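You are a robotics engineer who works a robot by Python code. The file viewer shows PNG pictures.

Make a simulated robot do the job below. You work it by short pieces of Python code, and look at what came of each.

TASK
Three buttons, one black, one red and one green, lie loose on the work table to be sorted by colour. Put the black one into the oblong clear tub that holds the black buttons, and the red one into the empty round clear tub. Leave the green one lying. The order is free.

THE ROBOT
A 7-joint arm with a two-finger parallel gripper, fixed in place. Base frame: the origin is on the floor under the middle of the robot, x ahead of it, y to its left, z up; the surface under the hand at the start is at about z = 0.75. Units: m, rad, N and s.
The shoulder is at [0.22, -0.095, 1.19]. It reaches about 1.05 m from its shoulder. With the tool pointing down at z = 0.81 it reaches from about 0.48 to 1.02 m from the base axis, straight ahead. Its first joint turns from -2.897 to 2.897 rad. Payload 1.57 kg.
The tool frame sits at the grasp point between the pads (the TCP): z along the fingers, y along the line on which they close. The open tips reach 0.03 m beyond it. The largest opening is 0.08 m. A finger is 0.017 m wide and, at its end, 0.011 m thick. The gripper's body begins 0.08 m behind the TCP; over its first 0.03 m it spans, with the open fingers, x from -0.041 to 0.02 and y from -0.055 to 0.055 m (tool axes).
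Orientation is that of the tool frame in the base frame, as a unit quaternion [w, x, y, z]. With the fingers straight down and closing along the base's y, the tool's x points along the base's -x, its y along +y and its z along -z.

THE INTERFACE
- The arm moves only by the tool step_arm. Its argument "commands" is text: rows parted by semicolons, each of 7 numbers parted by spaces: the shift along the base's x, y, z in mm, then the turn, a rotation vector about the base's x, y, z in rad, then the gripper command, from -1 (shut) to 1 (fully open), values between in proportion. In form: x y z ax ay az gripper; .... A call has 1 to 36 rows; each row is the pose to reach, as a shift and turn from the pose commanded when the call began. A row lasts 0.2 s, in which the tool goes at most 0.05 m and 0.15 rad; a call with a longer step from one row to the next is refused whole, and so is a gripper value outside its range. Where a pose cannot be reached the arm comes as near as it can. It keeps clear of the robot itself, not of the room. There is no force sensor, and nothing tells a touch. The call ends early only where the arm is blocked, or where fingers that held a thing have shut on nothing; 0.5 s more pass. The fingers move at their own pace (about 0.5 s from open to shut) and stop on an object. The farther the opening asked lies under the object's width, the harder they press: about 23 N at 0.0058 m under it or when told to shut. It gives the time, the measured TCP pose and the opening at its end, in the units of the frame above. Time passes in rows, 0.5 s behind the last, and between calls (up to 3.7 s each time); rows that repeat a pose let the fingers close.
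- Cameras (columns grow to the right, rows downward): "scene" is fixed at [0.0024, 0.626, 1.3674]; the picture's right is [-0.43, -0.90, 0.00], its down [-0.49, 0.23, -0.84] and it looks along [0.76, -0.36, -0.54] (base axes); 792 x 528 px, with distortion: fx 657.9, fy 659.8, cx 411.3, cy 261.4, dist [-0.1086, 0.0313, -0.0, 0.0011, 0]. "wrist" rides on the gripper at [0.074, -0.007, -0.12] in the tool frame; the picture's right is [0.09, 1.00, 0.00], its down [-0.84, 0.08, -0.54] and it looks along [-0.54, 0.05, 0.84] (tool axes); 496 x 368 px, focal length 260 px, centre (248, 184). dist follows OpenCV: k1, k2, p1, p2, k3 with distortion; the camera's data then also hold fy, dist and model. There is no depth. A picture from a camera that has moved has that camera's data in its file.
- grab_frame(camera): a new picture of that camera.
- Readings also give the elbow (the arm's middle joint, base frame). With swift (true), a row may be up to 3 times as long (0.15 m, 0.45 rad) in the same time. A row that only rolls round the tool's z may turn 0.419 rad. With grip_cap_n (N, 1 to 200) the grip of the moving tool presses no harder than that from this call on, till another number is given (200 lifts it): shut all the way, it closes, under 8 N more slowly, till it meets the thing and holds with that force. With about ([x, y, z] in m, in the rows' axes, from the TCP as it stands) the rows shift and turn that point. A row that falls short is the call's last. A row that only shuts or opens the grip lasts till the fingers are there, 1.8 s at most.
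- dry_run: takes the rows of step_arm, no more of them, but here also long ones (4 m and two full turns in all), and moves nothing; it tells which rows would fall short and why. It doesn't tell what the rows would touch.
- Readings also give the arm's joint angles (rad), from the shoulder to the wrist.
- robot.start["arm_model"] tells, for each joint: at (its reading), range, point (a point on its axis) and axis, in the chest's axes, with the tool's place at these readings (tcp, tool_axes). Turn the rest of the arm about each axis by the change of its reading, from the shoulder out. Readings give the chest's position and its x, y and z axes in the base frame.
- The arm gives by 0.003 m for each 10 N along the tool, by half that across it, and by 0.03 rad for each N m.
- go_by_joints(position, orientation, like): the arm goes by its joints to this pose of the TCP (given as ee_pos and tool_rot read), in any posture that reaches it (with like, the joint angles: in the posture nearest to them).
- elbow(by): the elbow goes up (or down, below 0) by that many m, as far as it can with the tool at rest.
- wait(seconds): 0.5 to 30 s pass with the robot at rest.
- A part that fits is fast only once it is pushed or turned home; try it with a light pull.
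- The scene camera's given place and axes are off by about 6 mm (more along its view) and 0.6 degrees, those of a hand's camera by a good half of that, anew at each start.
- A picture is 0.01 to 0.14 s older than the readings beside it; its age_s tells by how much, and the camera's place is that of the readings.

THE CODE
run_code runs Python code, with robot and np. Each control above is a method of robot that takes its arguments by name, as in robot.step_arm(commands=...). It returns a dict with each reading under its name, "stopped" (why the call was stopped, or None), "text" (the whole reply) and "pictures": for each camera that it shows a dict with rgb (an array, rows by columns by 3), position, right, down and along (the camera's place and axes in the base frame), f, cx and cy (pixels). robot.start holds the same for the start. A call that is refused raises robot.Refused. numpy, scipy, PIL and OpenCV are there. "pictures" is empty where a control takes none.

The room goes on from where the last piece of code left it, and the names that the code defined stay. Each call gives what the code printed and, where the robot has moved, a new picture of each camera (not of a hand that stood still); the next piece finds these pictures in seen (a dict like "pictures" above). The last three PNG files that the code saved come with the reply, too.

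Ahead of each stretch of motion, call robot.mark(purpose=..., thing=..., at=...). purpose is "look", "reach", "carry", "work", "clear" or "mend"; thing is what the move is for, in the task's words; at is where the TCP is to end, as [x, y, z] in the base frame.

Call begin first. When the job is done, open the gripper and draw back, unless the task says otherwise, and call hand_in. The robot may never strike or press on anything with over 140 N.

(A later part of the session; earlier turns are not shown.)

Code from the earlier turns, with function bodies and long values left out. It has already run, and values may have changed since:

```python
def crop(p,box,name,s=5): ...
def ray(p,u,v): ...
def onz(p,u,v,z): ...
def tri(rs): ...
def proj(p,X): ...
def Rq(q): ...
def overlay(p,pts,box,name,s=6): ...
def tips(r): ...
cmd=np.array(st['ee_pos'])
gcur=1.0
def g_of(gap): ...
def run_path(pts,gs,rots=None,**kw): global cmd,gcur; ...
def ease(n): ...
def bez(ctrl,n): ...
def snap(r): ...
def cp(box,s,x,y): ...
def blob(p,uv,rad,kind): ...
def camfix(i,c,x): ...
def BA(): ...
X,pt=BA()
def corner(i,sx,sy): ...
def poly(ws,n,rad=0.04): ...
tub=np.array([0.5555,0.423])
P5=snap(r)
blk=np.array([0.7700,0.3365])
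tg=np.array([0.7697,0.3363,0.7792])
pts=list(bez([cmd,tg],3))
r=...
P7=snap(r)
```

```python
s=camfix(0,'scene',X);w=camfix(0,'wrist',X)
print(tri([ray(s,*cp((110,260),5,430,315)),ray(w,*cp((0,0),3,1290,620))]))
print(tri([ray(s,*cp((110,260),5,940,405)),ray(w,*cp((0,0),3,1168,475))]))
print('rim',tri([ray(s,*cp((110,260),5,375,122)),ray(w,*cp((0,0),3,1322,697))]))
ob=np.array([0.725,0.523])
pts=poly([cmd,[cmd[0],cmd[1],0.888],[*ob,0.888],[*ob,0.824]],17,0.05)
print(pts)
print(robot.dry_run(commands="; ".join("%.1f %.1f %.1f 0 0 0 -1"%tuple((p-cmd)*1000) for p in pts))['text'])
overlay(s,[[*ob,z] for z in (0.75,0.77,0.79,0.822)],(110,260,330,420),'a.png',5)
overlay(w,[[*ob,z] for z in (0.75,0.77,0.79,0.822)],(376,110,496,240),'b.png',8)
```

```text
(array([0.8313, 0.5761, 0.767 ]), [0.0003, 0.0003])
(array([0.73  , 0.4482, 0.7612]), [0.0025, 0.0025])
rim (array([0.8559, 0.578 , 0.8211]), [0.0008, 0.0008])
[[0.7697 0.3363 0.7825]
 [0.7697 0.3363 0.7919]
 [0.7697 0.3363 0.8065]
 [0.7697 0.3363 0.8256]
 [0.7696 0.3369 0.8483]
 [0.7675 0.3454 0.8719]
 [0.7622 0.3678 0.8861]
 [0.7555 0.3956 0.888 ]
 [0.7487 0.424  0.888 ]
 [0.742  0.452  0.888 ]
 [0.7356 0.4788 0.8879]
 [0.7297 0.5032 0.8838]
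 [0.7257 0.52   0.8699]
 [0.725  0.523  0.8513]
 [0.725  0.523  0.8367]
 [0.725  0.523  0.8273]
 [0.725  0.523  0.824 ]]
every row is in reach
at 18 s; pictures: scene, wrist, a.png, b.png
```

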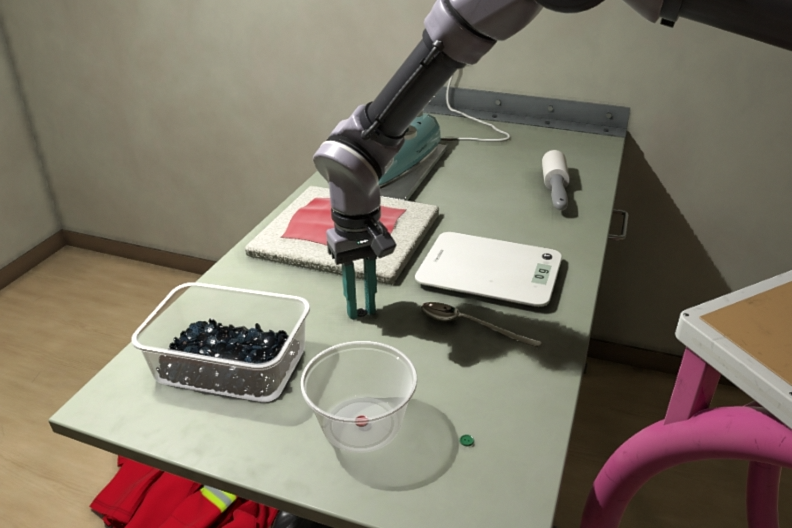

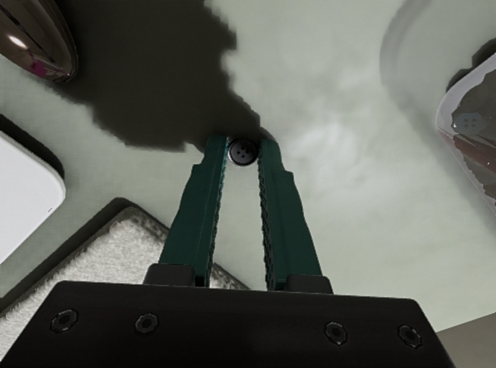

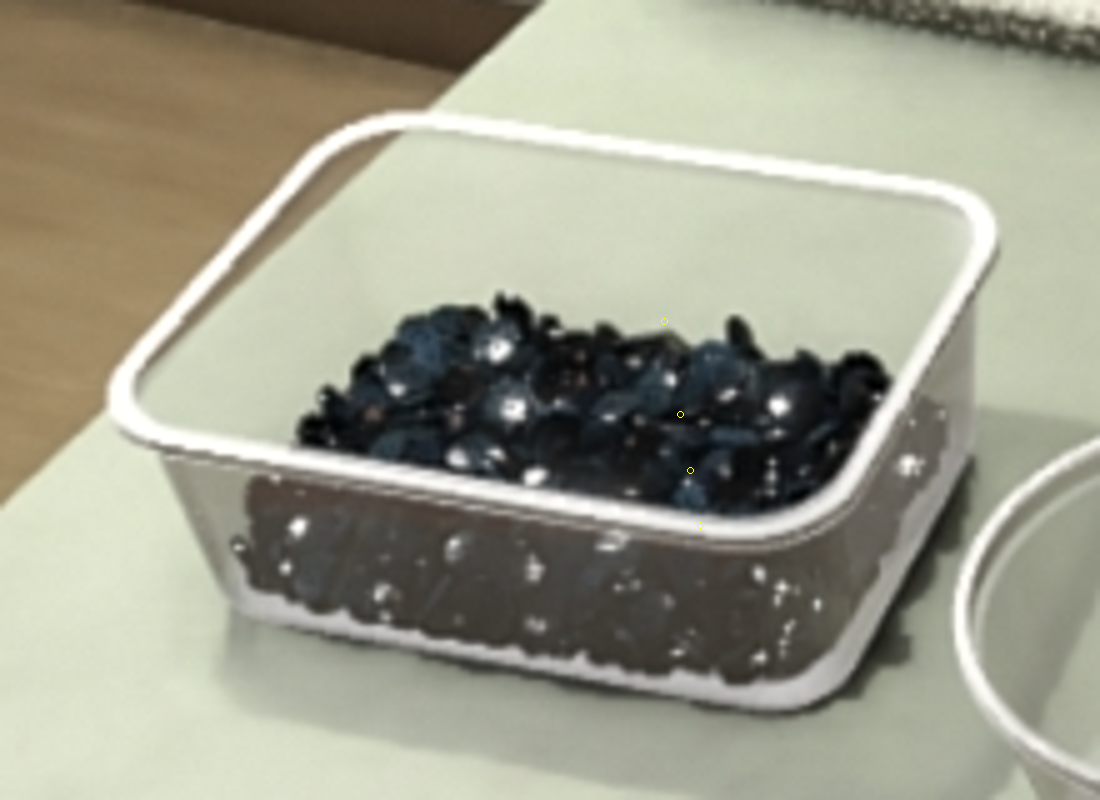

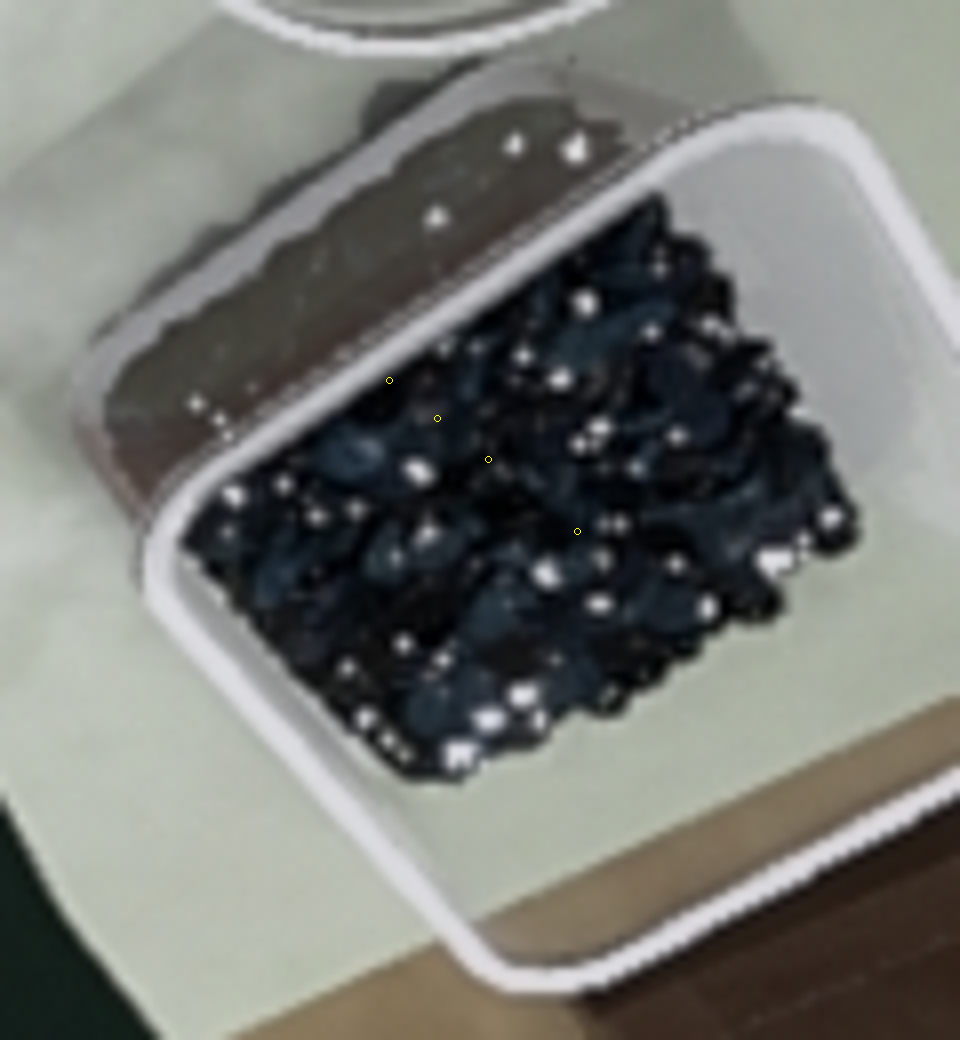

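```python
ob=np.array([0.721,0.518])
pts=poly([cmd,[cmd[0],cmd[1],0.886],[*ob,0.886],[*ob,0.815]],17,0.05)
t=robot.dry_run(commands="; ".join("%.1f %.1f %.1f 0 0 0 -1"%tuple((p-cmd)*1000) for p in pts))['text'];print(t)
assert 'every row' in t
robot.mark(purpose="carry",thing="black button",at=[ob[0],ob[1],0.815])
r=run_path(pts,[-1]*len(pts))
P8=snap(r)
crop(P8['wrist'],(150,60,340,230),'a.png',6)
crop(P8['scene'],(110,260,330,420),'b.png',5)
```

```text
every row is in reach
time_s: 21.6
ee_pos: [0.719, 0.5175, 0.8144]
tool_rot: [-0.003, 0.001, 1.0, -0.001]
finger_gap: 0.0188
joint angles: [-0.899, 1.456, -0.042, 0.641, -0.29, 1.234, 0.529]
elbow: [0.495, 0.2435, 1.2019]
joints allow a turn about the tool's z of: [2.793, -3.665]
chest position: [0.2216, 0.0006, 1.1887]
chest axes: [[1.0, 0.0, -0.001], [0.0, 1.0, -0.0008], [0.001, 0.0008, 1.0]] 
stopped None cmd [0.721 0.518 0.815]
at 22 s; pictures: scene, wrist, a.png, b.png
```

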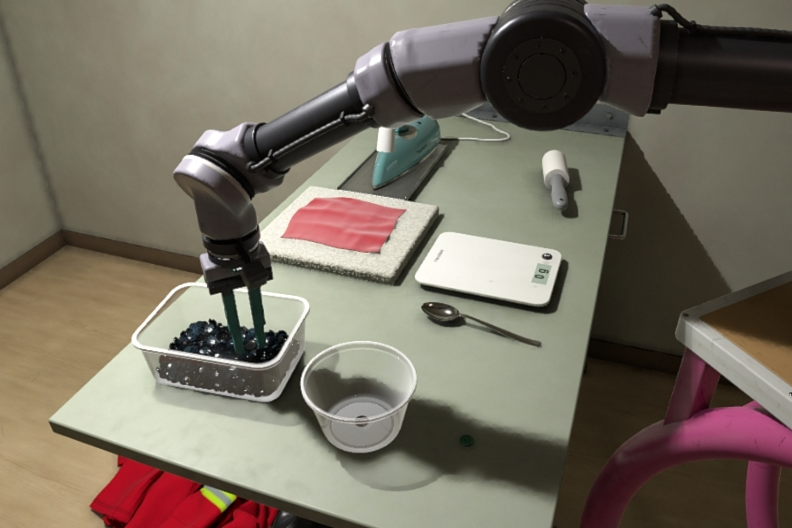

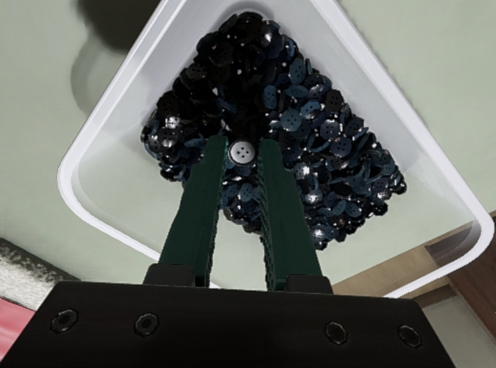

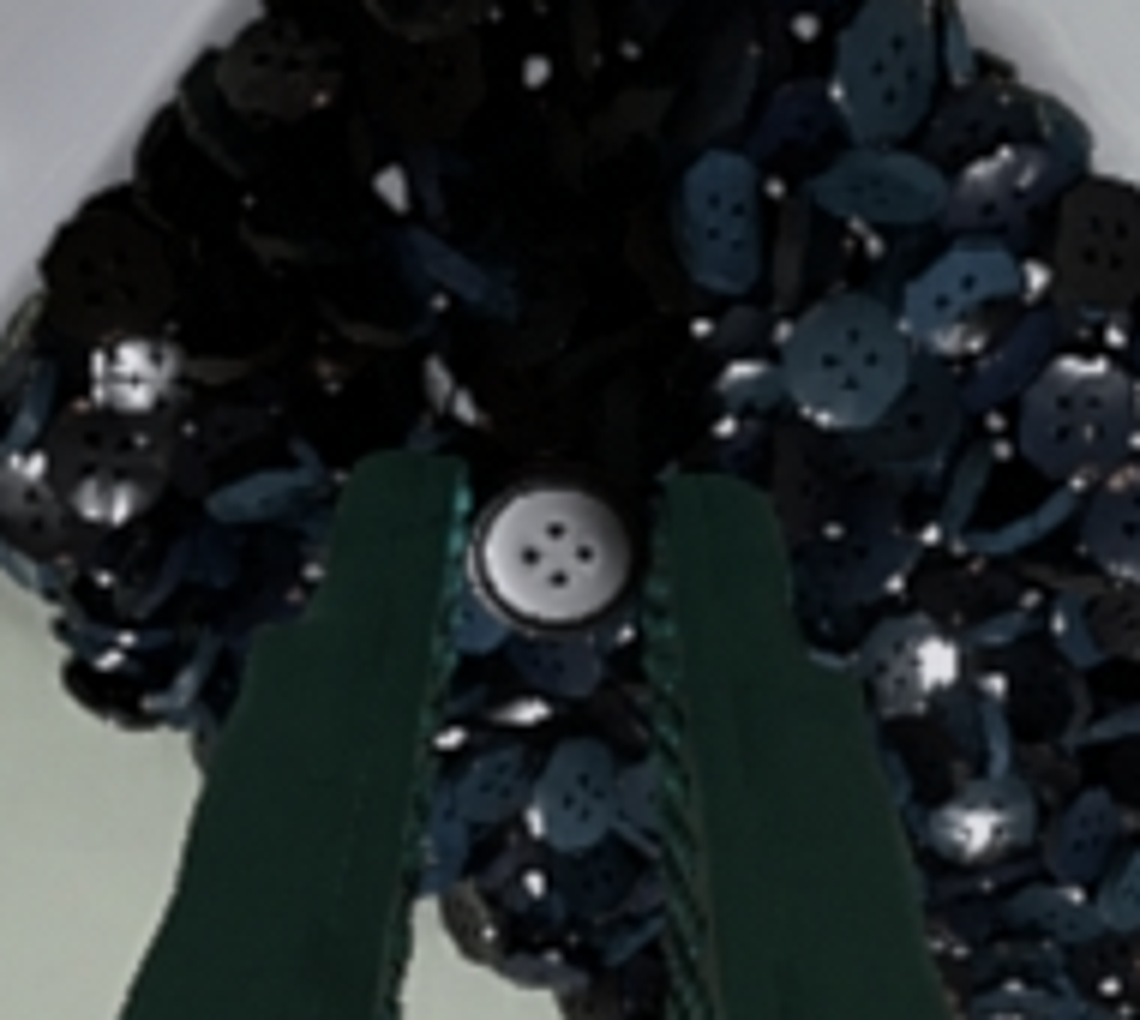

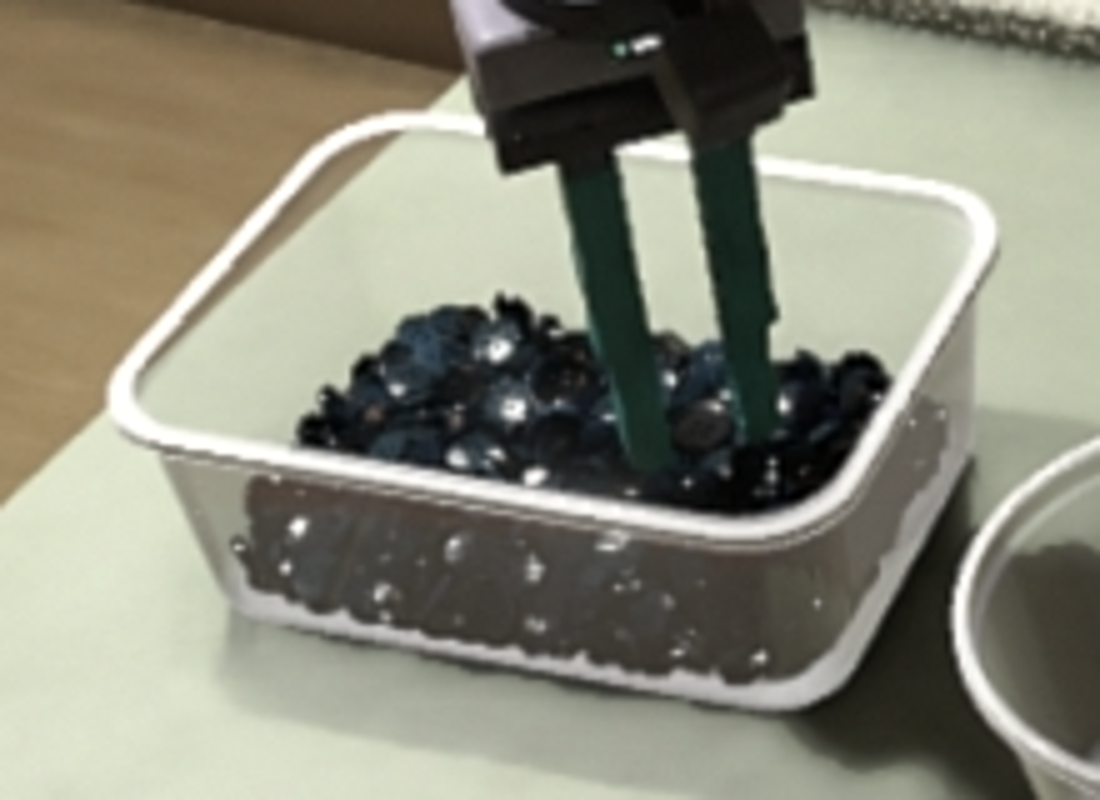

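```python
end=[0.685,0.47,0.98]
robot.mark(purpose="clear",thing="black button",at=end)
r=run_path([cmd],[g_of(0.036)])
P9=snap(r)
pts=poly([cmd,[*ob,0.90],end],9,0.04)
gs=[gcur+(1-gcur)*float(np.clip((p[2]-0.87)/0.10,0,1)) for p in pts]
r=run_path(pts,gs)
P10=snap(r)
crop(P9['wrist'],(150,60,340,230),'a.png',6)
crop(P10['wrist'],(190,80,380,250),'b.png',6)
crop(P10['scene'],(110,260,500,480),'c.png',4)
```

```text
time_s: 22.3
ee_pos: [0.7204, 0.5184, 0.814]
tool_rot: [0.001, 0.001, 1.0, -0.002]
finger_gap: 0.0356
joint angles: [-0.902, 1.459, -0.047, 0.634, -0.293, 1.237, 0.532]
elbow: [0.4901, 0.244, 1.1982]
joints allow a turn about the tool's z of: [2.793, -3.665]
chest position: [0.2216, 0.0006, 1.1887]
chest axes: [[1.0, 0.0, -0.001], [0.0, 1.0, -0.0009], [0.001, 0.0009, 1.0]] 
stopped None cmd [0.721 0.518 0.815]
time_s: 26.0
ee_pos: [0.6834, 0.4696, 0.9798]
tool_rot: [0.001, 0.001, 1.0, 0.001]
finger_gap: 0.08
joint angles: [-0.908, 1.004, -0.044, 1.168, -0.264, 1.134, 0.552]
elbow: [0.4586, 0.21, 1.3876]
joints allow a turn about the tool's z of: [3.84, -3.84]
chest position: [0.2216, 0.0005, 1.1887]
chest axes: [[1.0, 0.0, -0.001], [0.0, 1.0, -0.0007], [0.001, 0.0007, 1.0]] 
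stopped None cmd [0.685 0.47  0.98 ]
at 28 s; pictures: scene, wrist, a.png, b.png, c.png
```

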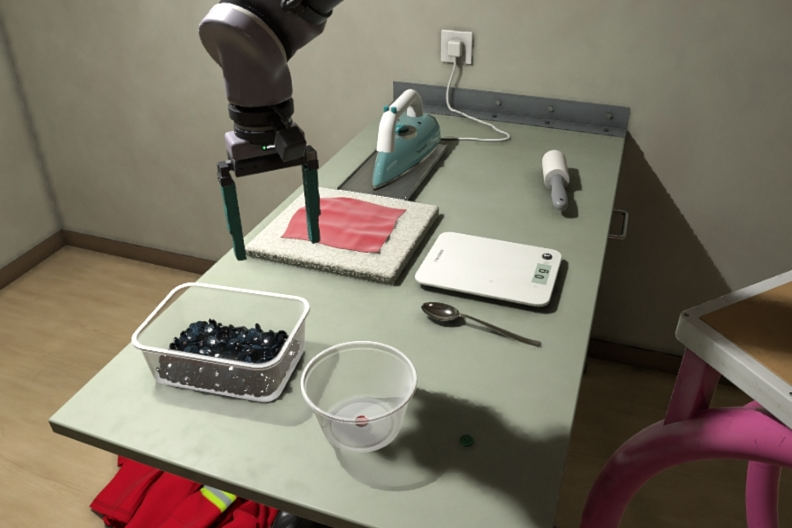

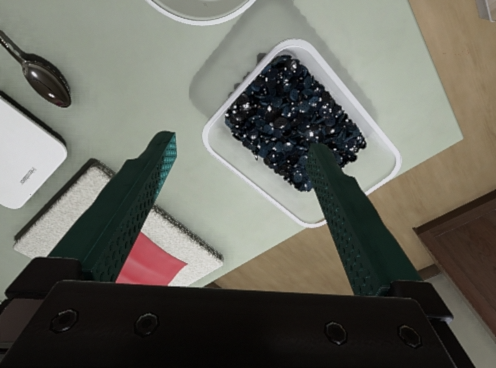

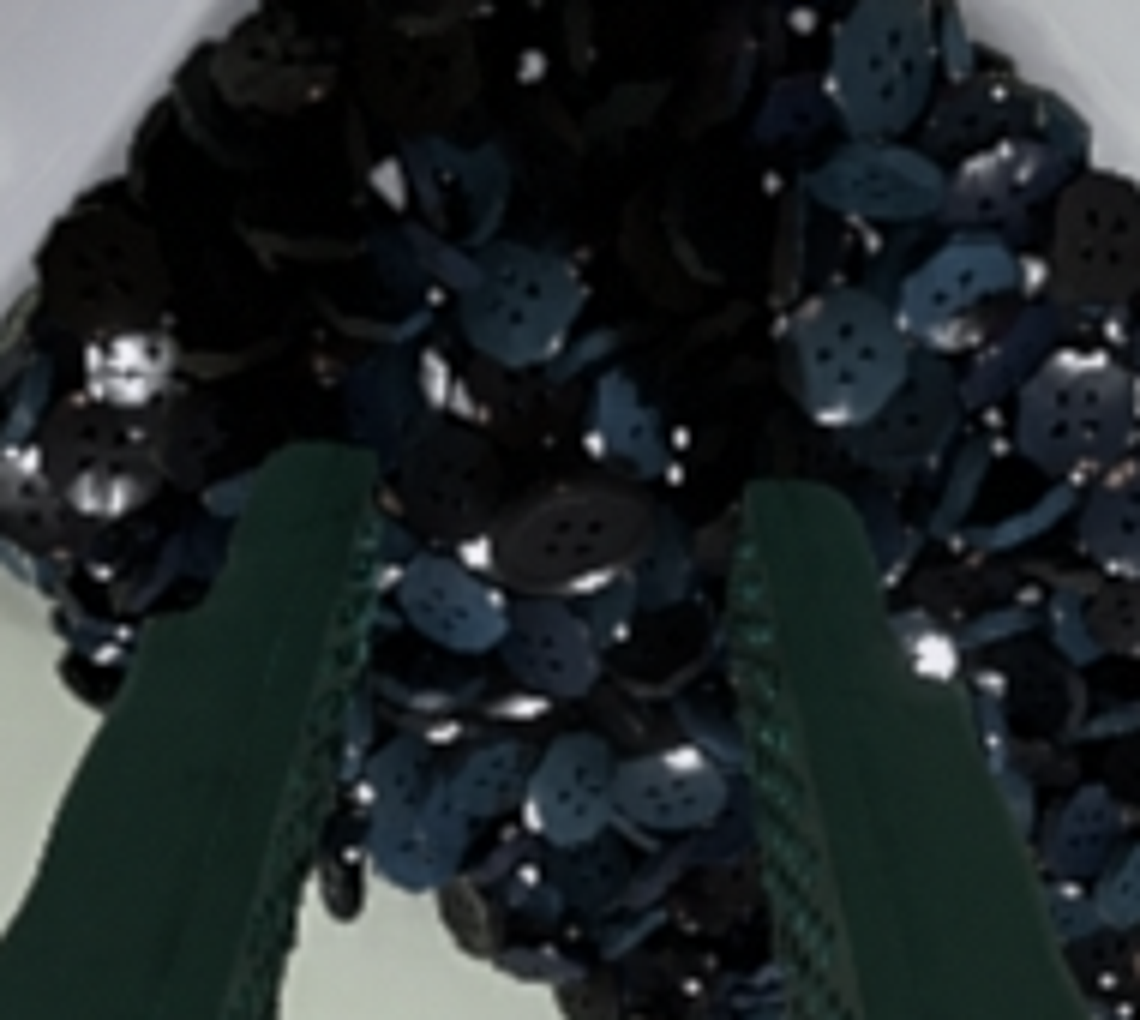

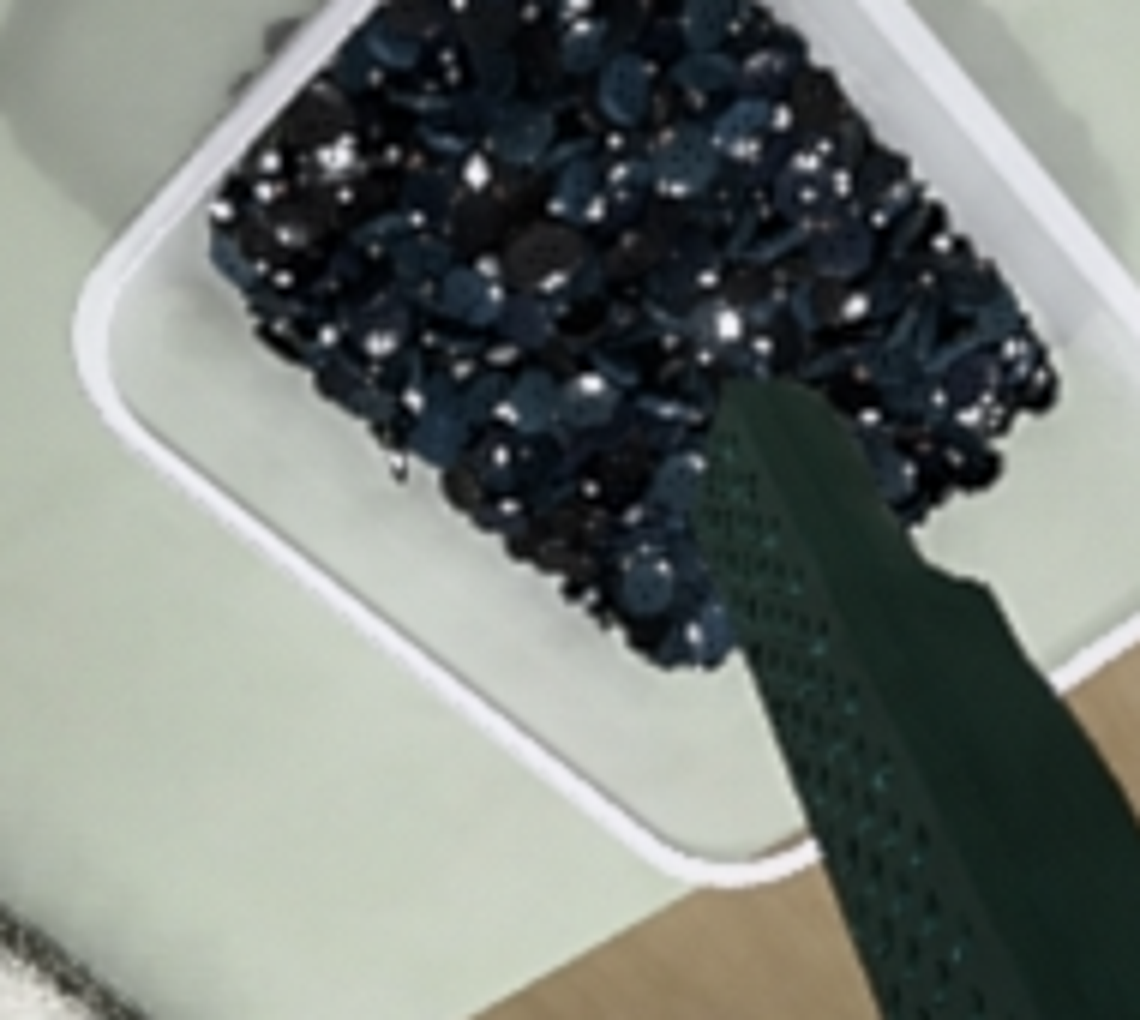

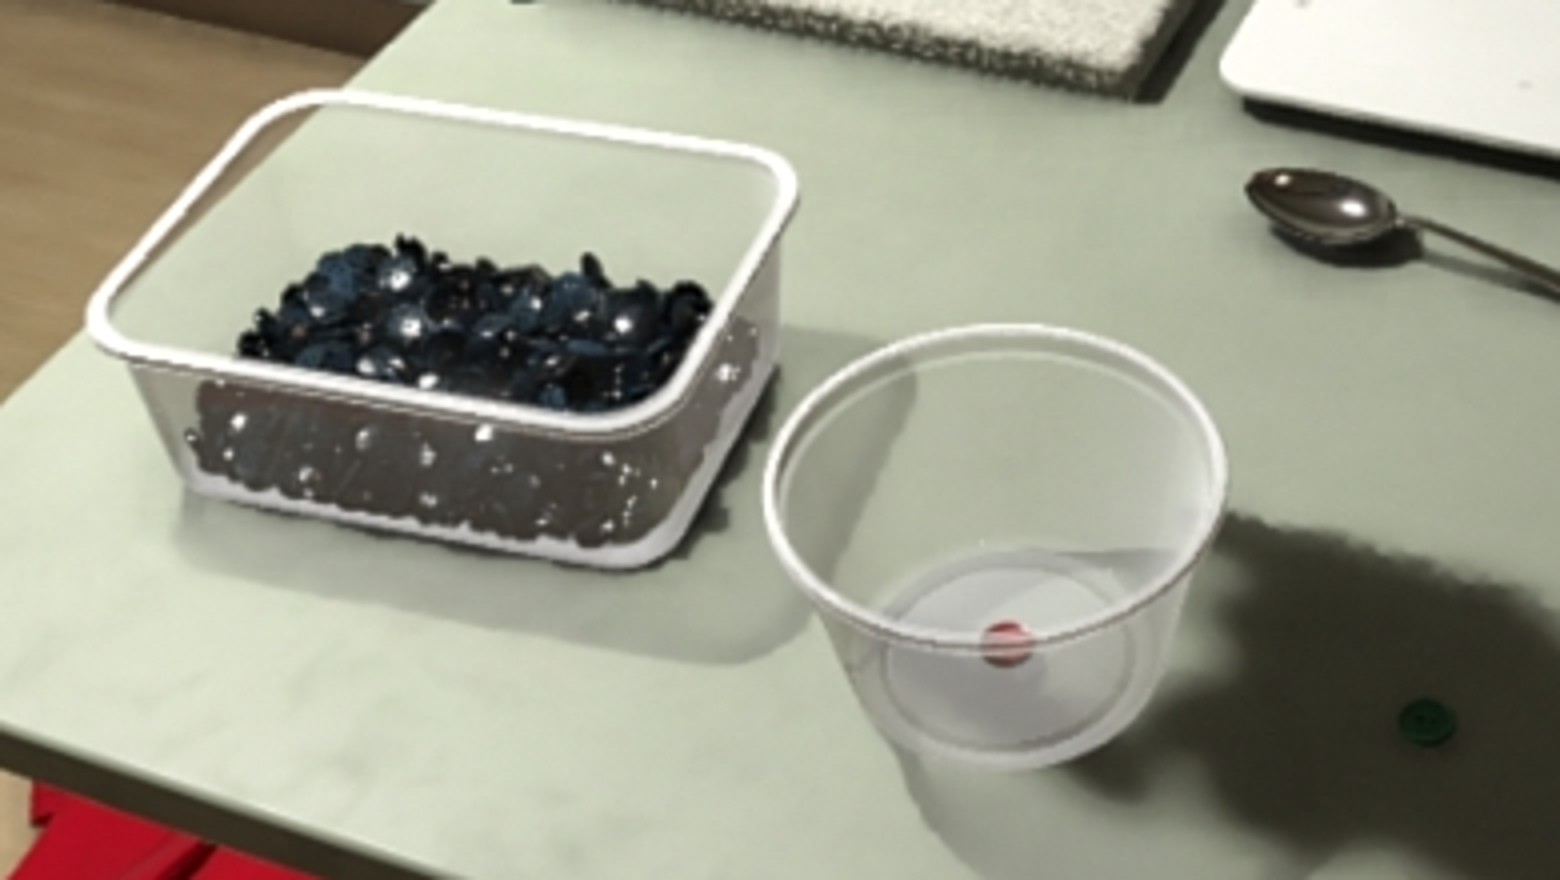

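Request:
hand_in()

```text
Handed in.
```

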